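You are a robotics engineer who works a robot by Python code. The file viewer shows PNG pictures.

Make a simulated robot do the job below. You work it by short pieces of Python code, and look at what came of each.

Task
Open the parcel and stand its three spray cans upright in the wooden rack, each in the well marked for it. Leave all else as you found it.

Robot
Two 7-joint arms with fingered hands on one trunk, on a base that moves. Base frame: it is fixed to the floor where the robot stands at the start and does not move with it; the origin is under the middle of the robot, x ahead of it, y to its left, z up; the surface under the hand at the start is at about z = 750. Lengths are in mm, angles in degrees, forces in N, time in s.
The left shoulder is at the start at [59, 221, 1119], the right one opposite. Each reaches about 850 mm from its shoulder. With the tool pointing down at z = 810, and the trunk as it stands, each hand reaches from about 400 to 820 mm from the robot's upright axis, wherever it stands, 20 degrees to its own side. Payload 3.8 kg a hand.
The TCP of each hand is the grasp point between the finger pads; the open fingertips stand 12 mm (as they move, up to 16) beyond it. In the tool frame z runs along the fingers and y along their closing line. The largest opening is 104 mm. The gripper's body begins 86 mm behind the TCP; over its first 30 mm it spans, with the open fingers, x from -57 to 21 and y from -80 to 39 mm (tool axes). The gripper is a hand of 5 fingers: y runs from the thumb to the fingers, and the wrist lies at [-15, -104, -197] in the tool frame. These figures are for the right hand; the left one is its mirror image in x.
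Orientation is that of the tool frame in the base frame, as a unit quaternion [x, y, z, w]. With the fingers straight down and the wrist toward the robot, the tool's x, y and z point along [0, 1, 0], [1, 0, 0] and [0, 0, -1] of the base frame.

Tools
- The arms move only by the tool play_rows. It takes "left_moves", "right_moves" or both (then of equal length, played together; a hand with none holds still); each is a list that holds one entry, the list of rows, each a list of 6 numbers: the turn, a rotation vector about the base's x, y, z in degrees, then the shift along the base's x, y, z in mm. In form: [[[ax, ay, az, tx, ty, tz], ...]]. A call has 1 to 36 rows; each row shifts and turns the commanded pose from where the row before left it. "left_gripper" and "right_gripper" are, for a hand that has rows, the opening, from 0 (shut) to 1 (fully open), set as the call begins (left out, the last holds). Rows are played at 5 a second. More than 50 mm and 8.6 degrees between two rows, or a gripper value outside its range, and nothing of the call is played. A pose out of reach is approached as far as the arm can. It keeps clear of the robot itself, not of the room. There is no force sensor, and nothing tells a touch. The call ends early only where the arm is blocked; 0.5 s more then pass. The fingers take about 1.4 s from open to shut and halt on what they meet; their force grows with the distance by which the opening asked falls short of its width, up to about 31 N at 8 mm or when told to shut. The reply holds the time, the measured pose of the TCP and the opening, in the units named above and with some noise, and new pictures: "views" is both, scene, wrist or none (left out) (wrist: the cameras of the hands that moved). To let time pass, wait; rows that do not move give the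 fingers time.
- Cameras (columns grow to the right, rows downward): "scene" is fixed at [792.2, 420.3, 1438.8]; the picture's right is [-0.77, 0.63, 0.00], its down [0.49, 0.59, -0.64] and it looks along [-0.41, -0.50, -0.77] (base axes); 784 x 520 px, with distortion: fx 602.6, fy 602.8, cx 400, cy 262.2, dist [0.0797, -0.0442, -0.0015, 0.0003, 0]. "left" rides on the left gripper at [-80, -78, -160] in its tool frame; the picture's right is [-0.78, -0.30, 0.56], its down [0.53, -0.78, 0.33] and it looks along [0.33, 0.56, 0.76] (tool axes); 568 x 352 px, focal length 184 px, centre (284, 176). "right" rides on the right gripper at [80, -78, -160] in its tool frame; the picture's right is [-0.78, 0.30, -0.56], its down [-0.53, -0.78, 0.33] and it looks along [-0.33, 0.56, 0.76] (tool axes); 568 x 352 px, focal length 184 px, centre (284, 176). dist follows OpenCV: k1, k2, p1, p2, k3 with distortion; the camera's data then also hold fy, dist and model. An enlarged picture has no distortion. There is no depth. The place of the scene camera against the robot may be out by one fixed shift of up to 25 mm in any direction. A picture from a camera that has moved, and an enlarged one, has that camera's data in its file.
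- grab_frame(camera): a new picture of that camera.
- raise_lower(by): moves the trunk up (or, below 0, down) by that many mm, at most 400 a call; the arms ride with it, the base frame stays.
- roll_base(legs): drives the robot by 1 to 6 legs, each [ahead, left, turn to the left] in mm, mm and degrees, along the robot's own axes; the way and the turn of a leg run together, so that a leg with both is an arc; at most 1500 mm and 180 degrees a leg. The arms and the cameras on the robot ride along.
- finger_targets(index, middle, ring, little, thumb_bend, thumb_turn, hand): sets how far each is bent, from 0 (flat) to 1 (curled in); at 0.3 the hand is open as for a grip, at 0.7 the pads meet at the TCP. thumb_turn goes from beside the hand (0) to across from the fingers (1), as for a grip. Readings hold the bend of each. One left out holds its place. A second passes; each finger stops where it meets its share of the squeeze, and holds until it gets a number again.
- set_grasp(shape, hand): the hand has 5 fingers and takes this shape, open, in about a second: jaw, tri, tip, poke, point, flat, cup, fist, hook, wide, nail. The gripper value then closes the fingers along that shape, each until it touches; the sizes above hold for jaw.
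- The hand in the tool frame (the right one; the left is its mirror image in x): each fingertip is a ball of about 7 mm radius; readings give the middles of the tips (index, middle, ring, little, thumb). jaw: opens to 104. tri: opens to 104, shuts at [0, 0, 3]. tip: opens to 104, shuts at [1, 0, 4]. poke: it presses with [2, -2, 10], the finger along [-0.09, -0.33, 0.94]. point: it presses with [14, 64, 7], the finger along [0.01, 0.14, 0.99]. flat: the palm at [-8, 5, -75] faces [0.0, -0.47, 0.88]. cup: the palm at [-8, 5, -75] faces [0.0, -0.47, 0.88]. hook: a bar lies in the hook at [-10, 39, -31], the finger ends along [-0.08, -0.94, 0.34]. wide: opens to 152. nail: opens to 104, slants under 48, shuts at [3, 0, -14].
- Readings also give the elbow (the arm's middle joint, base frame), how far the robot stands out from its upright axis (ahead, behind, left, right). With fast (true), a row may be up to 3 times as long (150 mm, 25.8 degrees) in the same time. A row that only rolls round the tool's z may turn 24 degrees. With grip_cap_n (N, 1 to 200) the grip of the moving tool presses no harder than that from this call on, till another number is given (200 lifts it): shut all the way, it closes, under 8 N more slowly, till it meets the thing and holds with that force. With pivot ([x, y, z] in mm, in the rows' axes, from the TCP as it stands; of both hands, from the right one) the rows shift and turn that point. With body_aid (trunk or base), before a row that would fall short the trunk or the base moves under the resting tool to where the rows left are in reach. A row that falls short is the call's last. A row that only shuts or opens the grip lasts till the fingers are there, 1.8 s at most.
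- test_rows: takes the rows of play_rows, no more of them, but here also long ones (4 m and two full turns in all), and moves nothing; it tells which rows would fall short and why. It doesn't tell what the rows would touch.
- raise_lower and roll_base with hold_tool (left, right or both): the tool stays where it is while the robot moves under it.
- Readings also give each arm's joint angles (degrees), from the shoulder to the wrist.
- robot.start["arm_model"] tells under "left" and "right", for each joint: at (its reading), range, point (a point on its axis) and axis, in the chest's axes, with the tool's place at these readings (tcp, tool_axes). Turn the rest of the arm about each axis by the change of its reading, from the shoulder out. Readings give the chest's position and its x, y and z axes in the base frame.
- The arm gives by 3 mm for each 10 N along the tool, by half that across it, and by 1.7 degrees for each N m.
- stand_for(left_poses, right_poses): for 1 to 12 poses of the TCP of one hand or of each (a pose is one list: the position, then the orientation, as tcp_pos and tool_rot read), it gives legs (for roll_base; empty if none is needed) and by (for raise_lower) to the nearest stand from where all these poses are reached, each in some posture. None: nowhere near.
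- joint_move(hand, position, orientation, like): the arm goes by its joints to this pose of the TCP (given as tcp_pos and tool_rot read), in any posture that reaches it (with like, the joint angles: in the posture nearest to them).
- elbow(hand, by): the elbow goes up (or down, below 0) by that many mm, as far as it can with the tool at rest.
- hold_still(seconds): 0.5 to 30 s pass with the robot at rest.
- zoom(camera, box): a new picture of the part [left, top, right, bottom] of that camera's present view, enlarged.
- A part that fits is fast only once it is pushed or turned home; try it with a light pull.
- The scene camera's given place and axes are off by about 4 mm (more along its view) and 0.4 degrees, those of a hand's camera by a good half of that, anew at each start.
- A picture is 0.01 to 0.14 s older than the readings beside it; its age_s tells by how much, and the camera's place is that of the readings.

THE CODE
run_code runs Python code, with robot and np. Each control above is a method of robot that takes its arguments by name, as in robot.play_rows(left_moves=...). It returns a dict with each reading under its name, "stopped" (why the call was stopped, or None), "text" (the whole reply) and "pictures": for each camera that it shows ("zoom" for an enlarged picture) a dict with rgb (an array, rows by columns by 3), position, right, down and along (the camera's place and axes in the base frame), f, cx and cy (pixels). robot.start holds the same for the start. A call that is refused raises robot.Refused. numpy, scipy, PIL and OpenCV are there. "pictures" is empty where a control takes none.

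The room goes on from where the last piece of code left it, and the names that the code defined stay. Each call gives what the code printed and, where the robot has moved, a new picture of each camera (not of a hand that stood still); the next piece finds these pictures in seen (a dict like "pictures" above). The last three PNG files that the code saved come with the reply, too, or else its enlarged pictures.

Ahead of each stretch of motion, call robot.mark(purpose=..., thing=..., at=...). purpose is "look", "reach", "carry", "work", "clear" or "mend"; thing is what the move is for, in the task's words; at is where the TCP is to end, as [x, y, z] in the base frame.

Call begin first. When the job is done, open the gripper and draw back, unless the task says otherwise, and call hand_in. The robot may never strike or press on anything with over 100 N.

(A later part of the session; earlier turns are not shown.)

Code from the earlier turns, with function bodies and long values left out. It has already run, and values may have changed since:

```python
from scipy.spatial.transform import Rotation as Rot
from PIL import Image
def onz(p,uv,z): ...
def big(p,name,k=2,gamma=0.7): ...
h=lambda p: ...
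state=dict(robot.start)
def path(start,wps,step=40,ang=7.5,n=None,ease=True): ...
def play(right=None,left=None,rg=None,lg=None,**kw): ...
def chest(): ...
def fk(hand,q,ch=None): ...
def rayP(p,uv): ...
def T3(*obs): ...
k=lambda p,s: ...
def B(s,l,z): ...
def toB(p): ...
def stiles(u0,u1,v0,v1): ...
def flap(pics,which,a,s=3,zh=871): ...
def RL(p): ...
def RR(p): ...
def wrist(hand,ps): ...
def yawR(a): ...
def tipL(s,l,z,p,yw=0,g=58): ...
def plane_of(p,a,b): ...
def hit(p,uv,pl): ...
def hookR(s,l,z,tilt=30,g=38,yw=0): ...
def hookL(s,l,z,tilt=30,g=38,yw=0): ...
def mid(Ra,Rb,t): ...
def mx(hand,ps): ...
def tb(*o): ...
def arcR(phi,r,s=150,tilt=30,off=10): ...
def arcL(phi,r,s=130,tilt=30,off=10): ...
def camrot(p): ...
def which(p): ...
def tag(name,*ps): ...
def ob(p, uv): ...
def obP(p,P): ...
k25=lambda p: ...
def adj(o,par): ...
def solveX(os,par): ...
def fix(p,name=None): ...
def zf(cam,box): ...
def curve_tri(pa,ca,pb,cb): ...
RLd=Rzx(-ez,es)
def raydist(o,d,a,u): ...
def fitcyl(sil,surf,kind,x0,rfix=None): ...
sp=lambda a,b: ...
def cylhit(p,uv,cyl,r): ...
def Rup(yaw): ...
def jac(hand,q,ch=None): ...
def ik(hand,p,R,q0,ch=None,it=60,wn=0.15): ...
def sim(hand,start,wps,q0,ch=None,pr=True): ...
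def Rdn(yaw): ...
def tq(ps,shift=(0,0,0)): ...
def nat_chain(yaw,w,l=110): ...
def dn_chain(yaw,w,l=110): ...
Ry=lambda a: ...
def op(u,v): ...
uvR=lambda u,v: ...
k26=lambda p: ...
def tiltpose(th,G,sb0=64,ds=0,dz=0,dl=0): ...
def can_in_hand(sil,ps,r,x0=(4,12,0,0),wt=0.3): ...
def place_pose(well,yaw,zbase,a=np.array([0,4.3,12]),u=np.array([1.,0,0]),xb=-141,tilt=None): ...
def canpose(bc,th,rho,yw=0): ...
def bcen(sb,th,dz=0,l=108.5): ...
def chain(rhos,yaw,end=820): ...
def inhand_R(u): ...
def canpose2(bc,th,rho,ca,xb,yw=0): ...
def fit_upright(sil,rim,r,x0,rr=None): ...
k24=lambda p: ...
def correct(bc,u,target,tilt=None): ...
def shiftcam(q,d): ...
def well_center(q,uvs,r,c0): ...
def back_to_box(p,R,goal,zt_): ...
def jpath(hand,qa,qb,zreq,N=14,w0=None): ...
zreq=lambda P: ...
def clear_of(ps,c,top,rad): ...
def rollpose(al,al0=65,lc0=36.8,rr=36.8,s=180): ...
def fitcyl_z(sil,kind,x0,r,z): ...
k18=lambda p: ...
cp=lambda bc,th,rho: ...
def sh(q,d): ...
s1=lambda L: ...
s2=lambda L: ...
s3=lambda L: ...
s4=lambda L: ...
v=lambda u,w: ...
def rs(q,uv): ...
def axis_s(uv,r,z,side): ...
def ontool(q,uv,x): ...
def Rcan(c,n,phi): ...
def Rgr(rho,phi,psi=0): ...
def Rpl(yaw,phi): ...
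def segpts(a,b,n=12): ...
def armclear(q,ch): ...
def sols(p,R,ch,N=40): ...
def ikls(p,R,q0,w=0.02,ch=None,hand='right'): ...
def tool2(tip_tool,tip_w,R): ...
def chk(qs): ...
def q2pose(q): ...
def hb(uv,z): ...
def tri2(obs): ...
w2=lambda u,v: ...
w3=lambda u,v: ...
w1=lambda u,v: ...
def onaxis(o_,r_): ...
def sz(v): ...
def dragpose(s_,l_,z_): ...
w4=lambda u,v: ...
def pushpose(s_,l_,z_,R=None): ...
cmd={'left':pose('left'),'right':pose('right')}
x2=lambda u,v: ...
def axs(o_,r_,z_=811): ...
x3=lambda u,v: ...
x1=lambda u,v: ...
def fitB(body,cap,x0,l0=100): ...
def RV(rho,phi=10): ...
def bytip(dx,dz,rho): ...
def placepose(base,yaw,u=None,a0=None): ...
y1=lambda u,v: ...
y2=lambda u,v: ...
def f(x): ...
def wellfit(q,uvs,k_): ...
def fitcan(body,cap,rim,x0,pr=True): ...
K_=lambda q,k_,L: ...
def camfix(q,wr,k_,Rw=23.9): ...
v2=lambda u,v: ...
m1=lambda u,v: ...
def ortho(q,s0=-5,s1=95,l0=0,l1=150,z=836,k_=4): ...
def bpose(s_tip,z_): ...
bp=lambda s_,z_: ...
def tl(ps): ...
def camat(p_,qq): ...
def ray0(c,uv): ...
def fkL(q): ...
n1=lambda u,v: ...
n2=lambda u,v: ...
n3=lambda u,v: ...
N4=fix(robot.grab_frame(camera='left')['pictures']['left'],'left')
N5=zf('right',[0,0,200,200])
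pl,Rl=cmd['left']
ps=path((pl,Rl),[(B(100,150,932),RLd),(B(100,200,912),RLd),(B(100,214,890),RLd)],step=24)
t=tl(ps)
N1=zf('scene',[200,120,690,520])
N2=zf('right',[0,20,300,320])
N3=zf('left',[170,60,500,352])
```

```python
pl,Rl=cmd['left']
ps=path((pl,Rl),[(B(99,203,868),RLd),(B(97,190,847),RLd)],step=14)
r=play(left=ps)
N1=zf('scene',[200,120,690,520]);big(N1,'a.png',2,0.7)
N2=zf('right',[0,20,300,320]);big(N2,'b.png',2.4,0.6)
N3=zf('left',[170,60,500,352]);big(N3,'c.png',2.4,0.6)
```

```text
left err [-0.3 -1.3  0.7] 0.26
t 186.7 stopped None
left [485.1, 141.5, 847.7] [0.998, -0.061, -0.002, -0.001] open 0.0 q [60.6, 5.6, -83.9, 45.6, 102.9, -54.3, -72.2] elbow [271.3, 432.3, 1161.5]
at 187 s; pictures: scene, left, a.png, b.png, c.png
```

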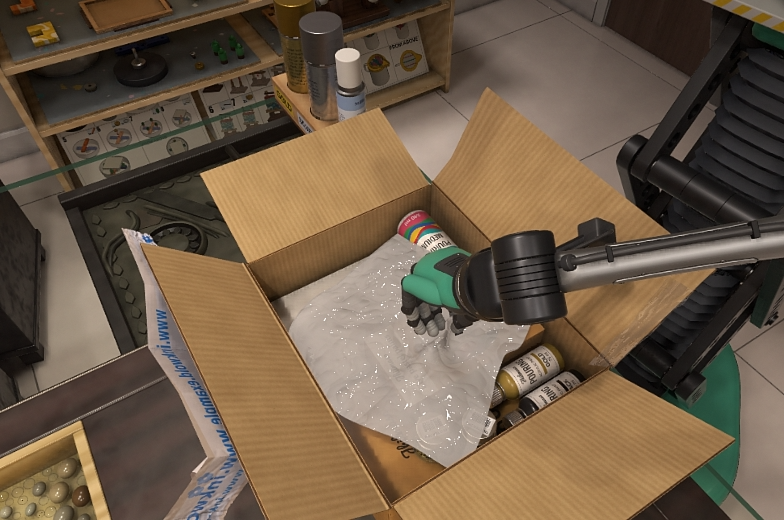

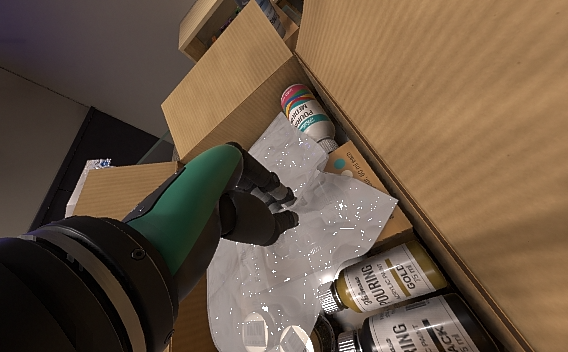

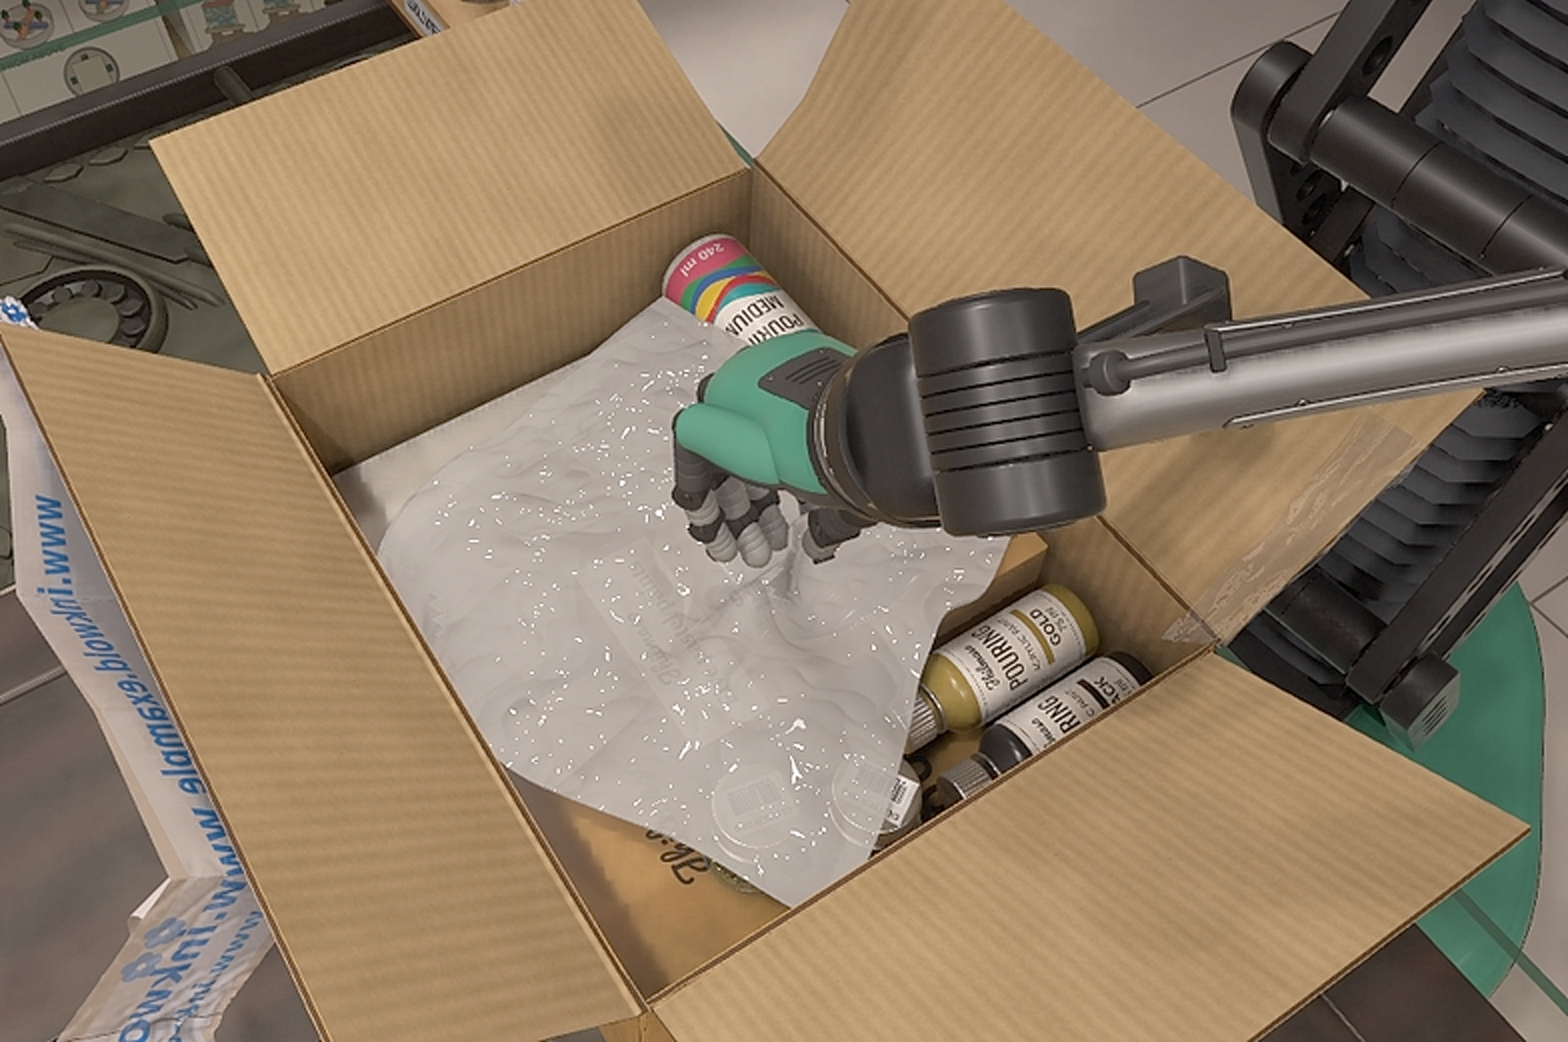

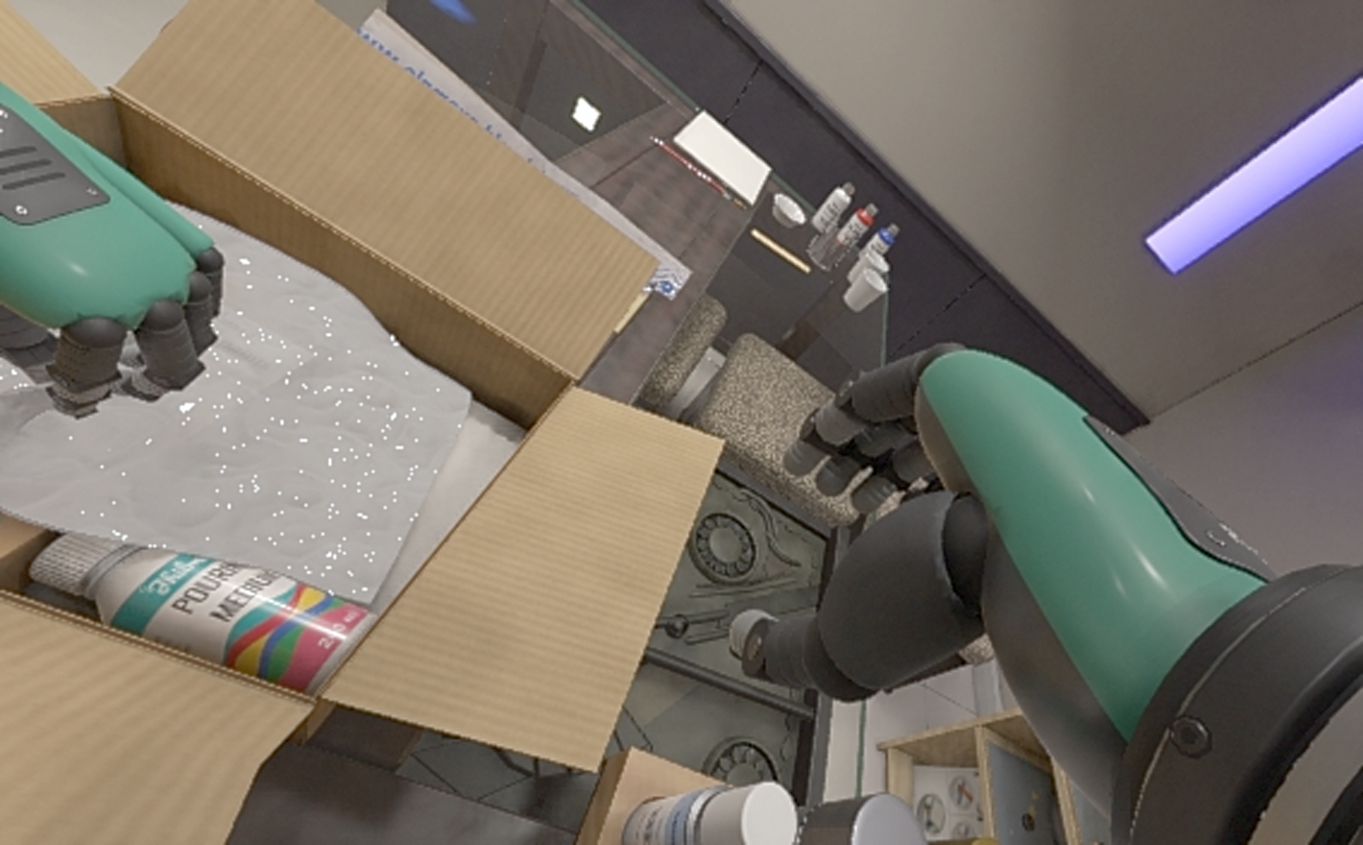

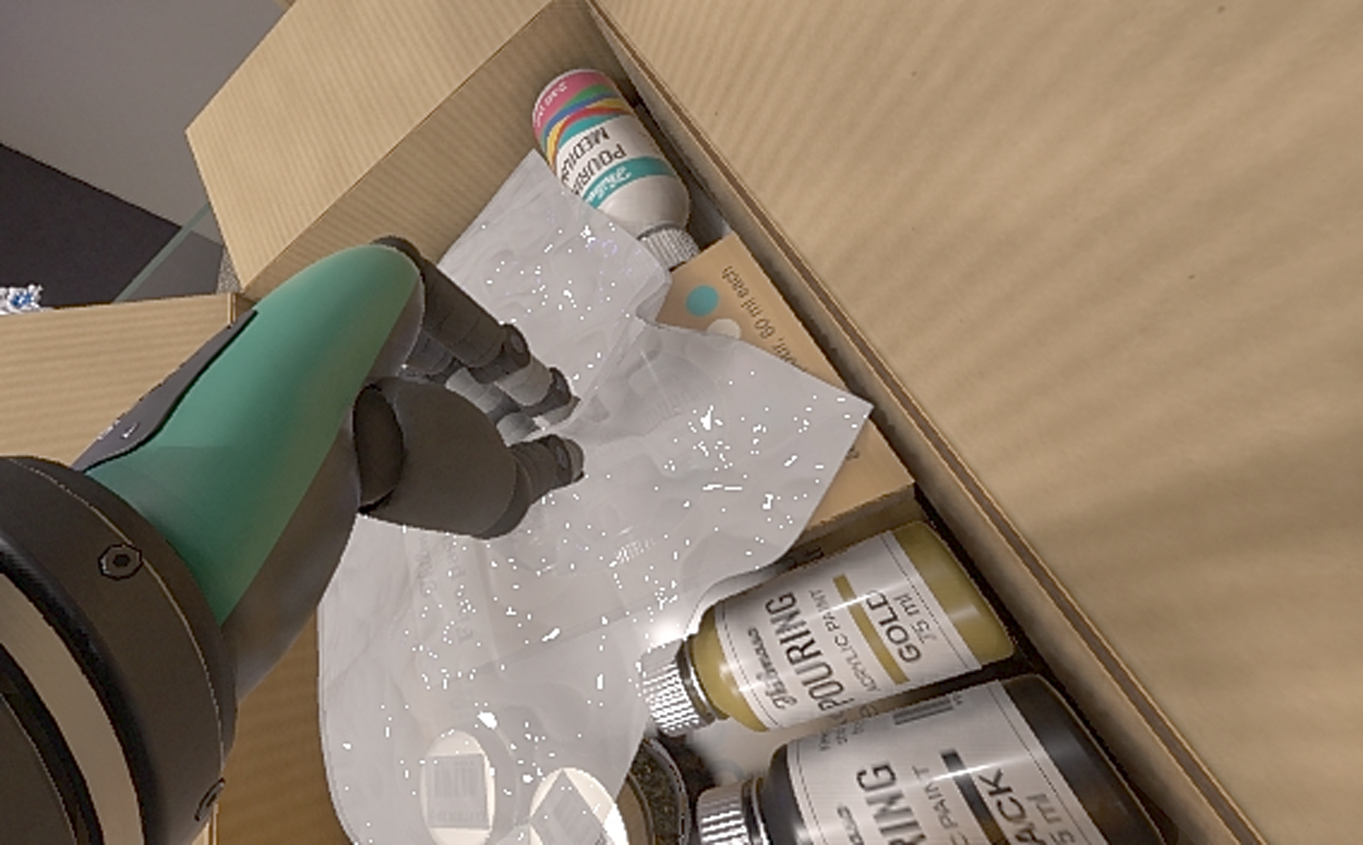

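```python
robot.mark(purpose='clear',thing='plastic cover sheet of the parcel',at=list(B(97,194,900)))
pd=(B(97,194,840.5),RLd)
r=play(left=[(B(97,193,842),RLd),pd])
r=play(left=[pd]*5+[(B(97,194,848),RLd),(B(97,194,868),RLd),(B(97,196,895),RLd)],lg=0.8)
print(state['left_fingertips'])
N1=zf('scene',[200,120,690,520]);big(N1,'a.png',2,0.7)
N3=zf('left',[170,60,500,352]);big(N3,'c.png',2.4,0.6)
```

```text
left err [-0.1 -3.5  4.7] 0.2
t 187.5 stopped None
left [485.8, 143.2, 845.2] [0.998, -0.062, -0.001, 0.001] open 0.0 q [60.2, 5.5, -83.5, 45.0, 103.0, -54.3, -73.2] elbow [269.9, 431.5, 1160.8]
left err [-1.2 -2.1 -0.4] 0.32
t 190.2 stopped None
left [485.0, 146.6, 894.6] [0.998, -0.061, -0.002, -0.002] open 82.5 q [64.9, 11.5, -85.1, 56.9, 102.7, -55.5, -64.7] elbow [276.4, 462.6, 1183.8]
[[-6.1, 47.9, 4.0], [11.3, 47.1, 4.3], [27.4, 47.2, 1.1], [41.7, 47.8, -14.0], [0.0, -46.6, 3.2]]
at 190 s; pictures: scene, left, a.png, c.png
```

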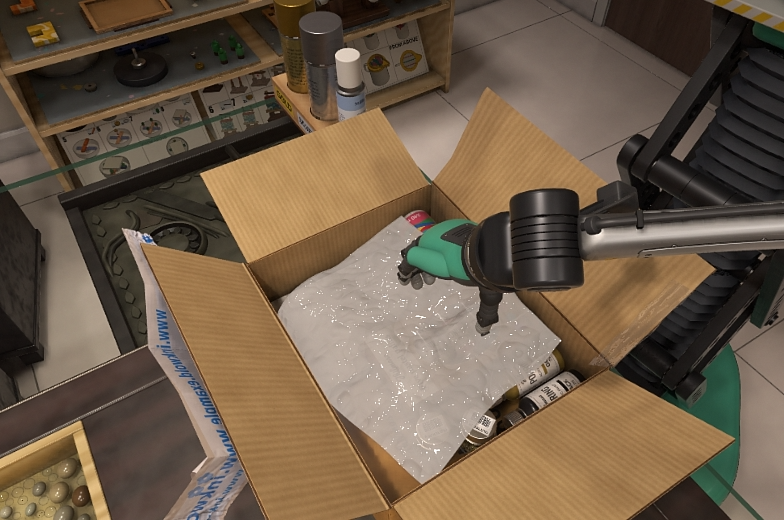

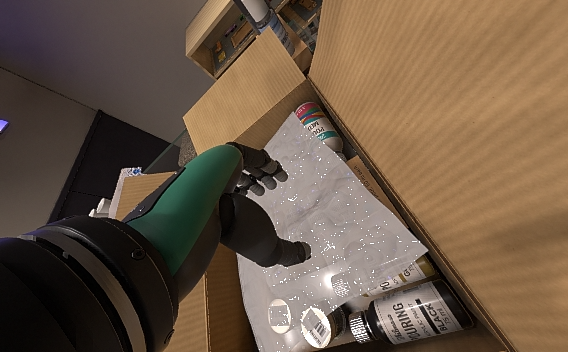

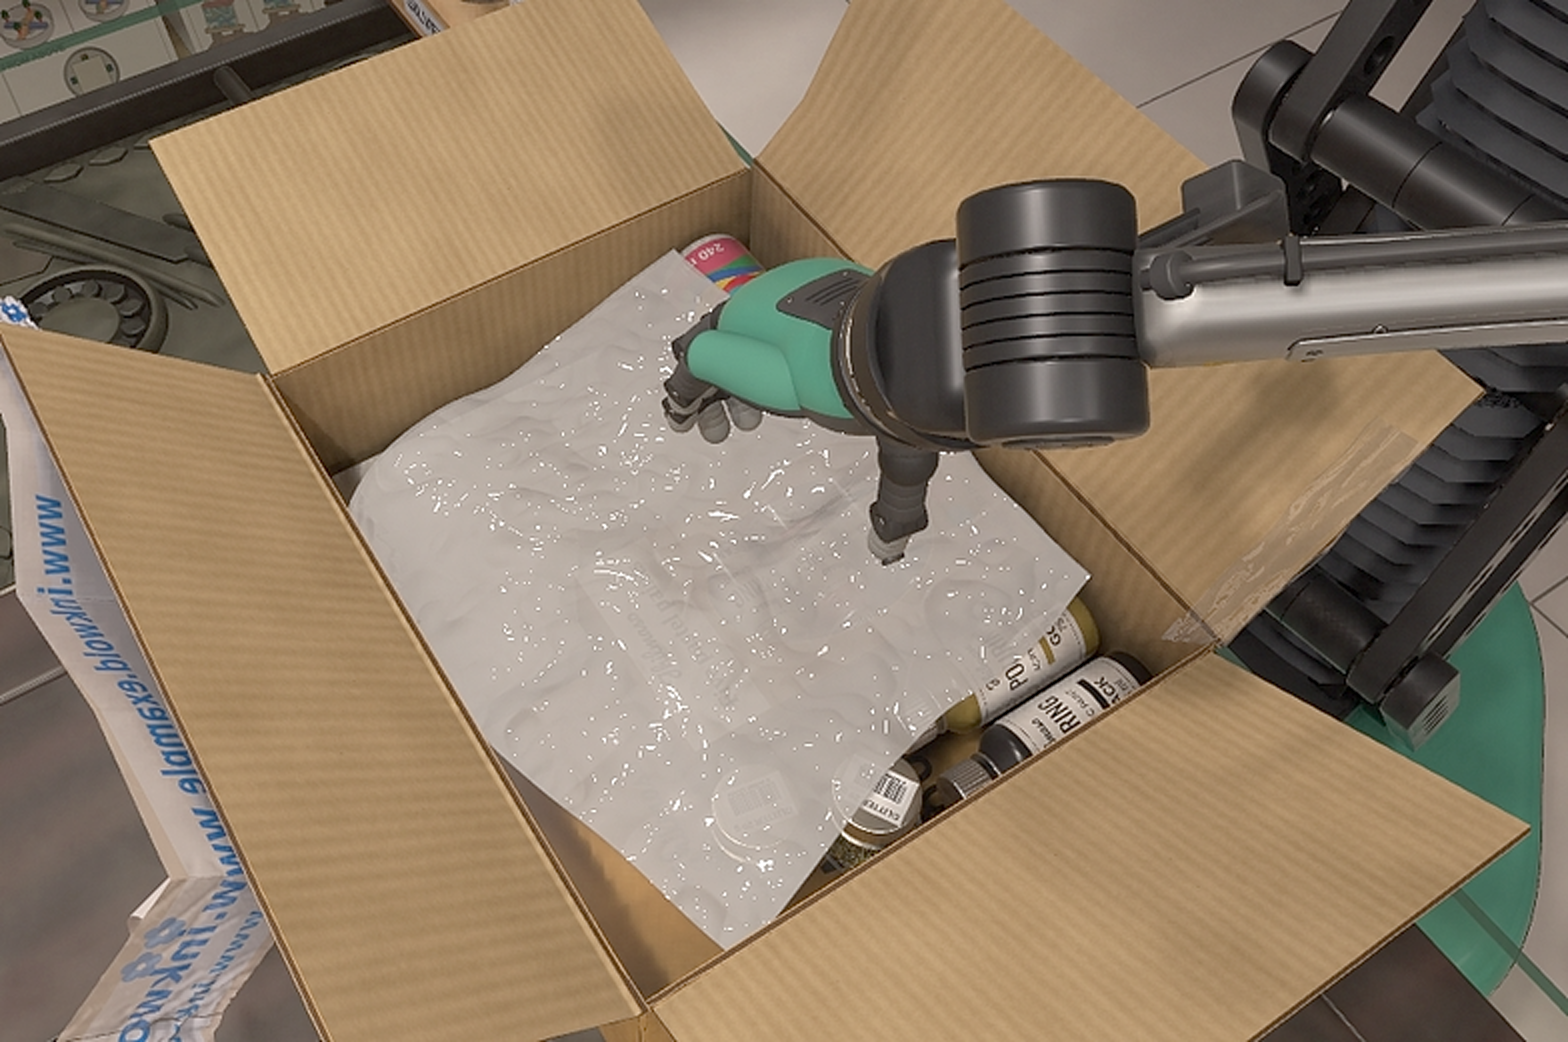

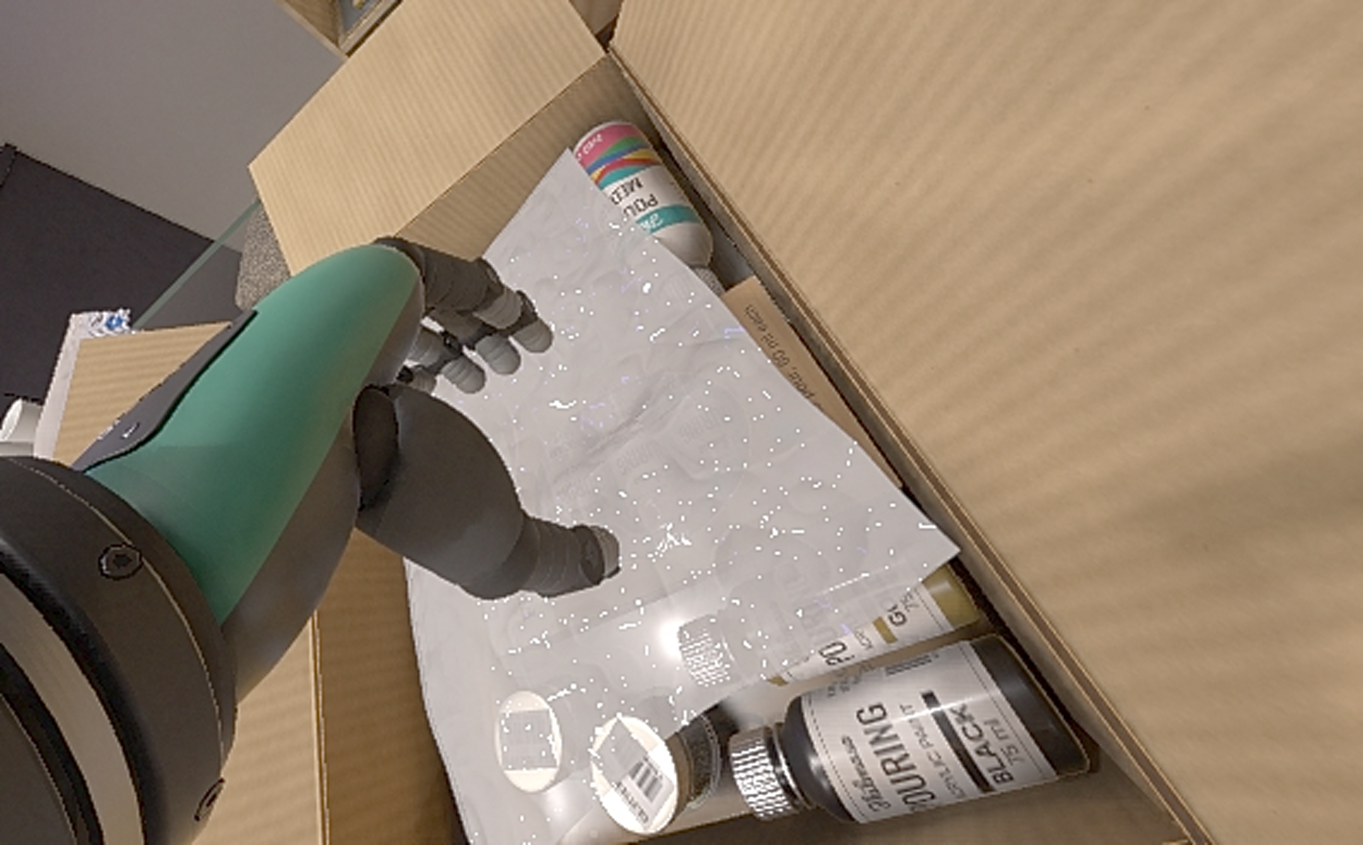

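```python
pl,Rl=cmd['left']
end=(np.array([420,370,1110.]),Rot.from_rotvec([np.radians(-8),0,0])*RLd)
robot.mark(purpose='clear',thing='parcel',at=list(end[0]))
ps=path((pl,Rl),[(B(95,225,990),RLd),end],step=40)
t=tl(ps);print(len(ps),t)
if t=='ok': r=play(left=ps,right=[cmd['right']]*len(ps),lg=1.0,rg=1.0)
E1=zf('scene',[100,0,784,520]);big(E1,'a.png',2,0.7)
E2=zf('scene',[250,0,420,150]);big(E2,'b.png',1.6,0.6)
E3=zf('right',[180,250,400,352]);big(E3,'c.png',2.4,0.55)
```

```text
10 ok
right err [ 1.6  0.6 -1.6] 0.11
left err [ 0.   0.  -0.8] 0.35
t 192.8 stopped None
right [401.6, -149.4, 1088.4] [0.743, 0.657, 0.086, 0.097] open 97.8 q [58.1, 106.8, -72.5, 139.1, 34.6, -42.3, 70.4] elbow [-25.4, -301.0, 1346.6]
left [420.0, 370.0, 1109.2] [0.996, -0.058, 0.005, 0.069] open 99.7 q [72.0, 62.2, -69.7, 102.2, 120.9, -71.7, -63.8] elbow [172.5, 676.0, 1267.3]
at 195 s; pictures: scene, right, left, a.png, b.png, c.png
```

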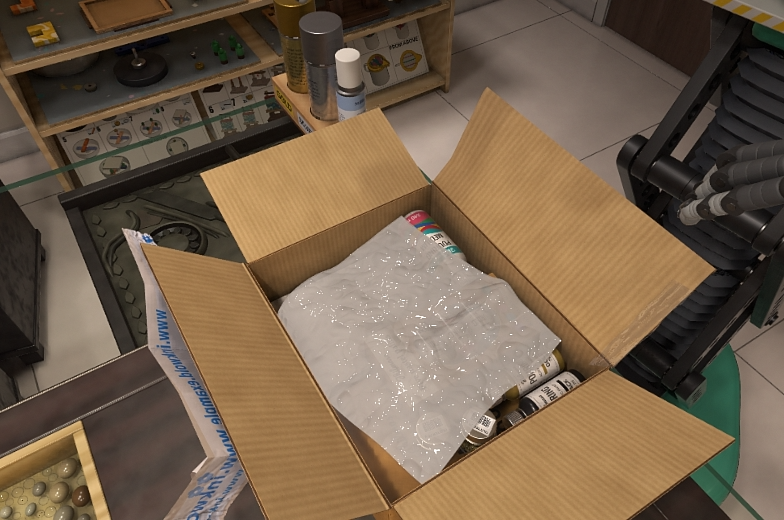

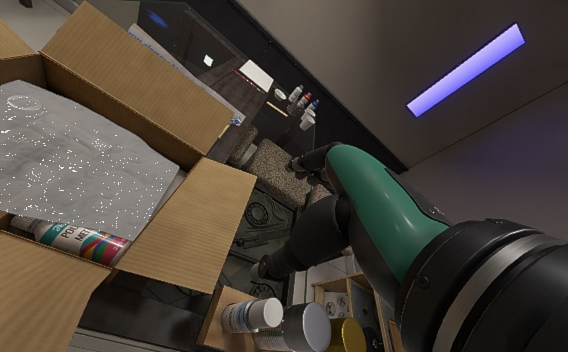

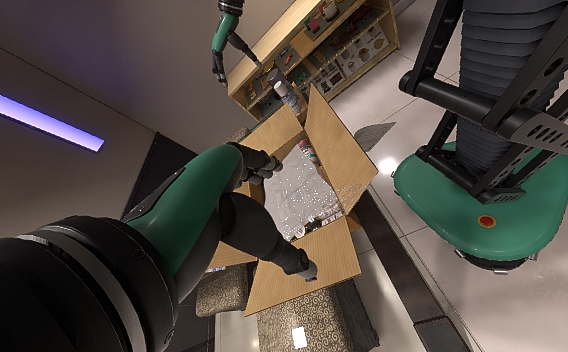

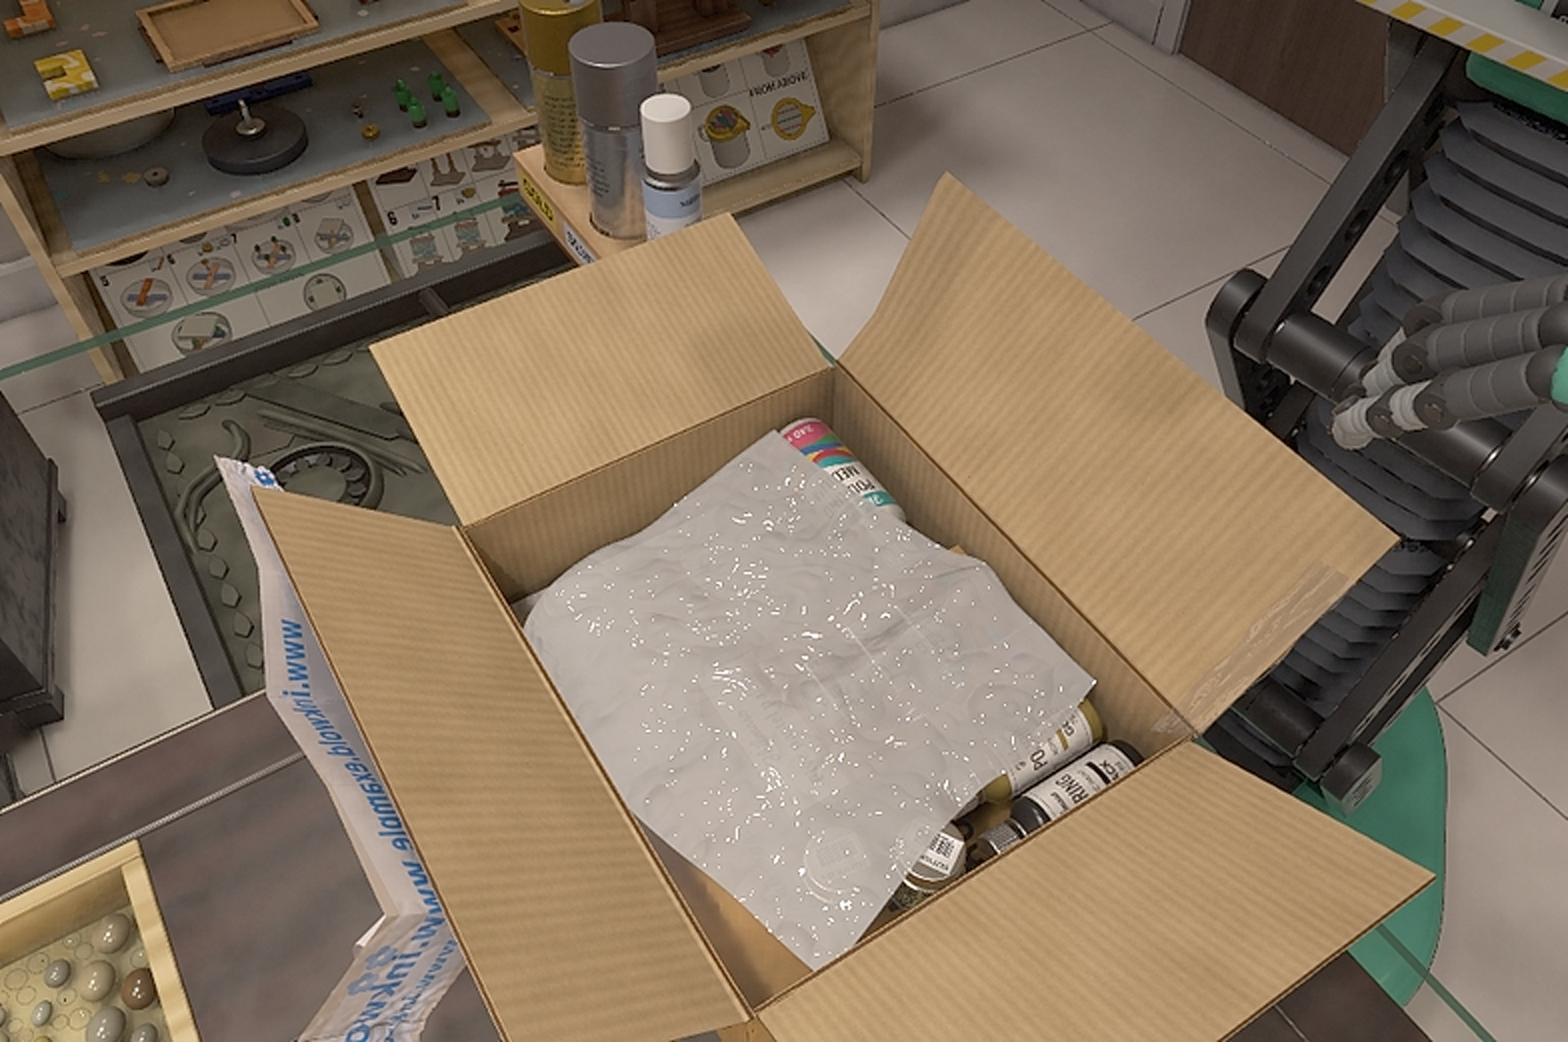

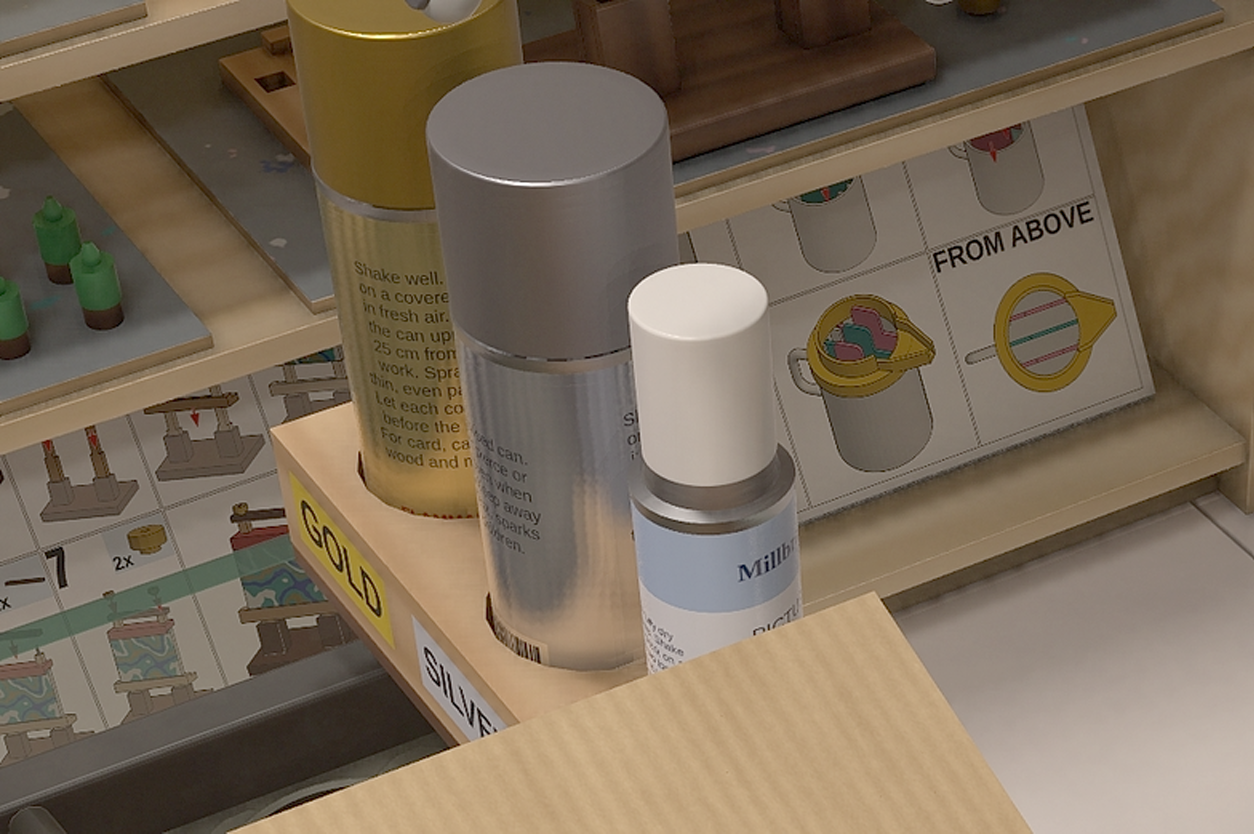

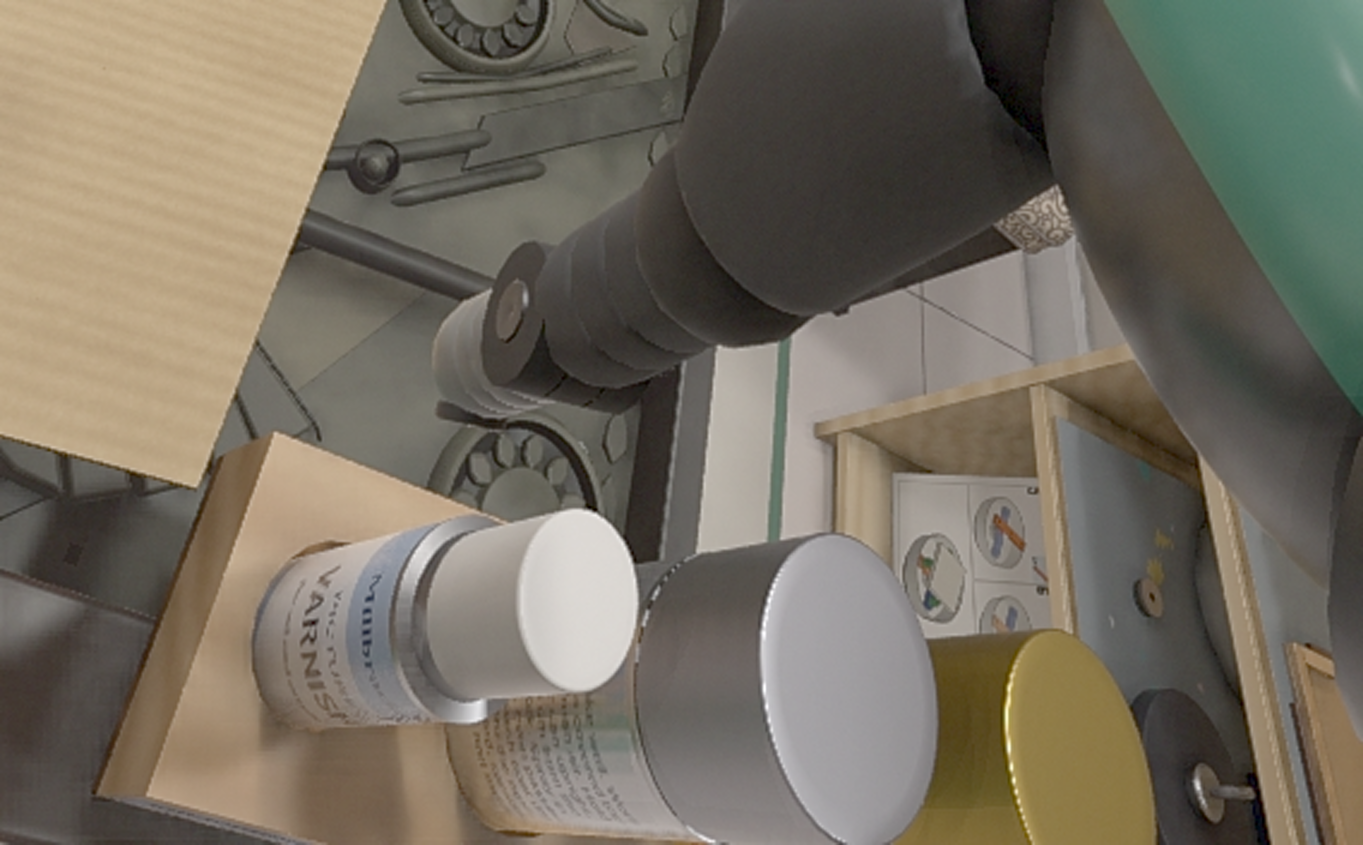

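```python
e1=lambda u,v:(E1,(u/2,v/2))
E4=fix(robot.grab_frame(camera='right')['pictures']['right'],'right')
now=np.array([toB(onz(*e1(778,430),838))[:2],toB(onz(E4,(181,166),800))[:2],toB(onz(*e1(822,985),828))[:2],toB(onz(*e1(1096,682),835))[:2]])
old=np.array([(11,31),(252,22),(262,306),(34,309)],float)
a=old-old.mean(0);b=now-now.mean(0)
print(now.round(),'shift',(now.mean(0)-old.mean(0)).round(1),'turn',np.degrees(np.arctan2((a[:,0]*b[:,1]-a[:,1]*b[:,0]).sum(),(a*b).sum())).round(1))
```

```text
[[ 50.  11.]
 [259.  34.]
 [229. 329.]
 [  4. 274.]] shift [-4.2 -5.1] turn 11.2
at 197 s; pictures: none, as the robot has not moved
```

Request:
hand_in()

```text
Handed in.
```

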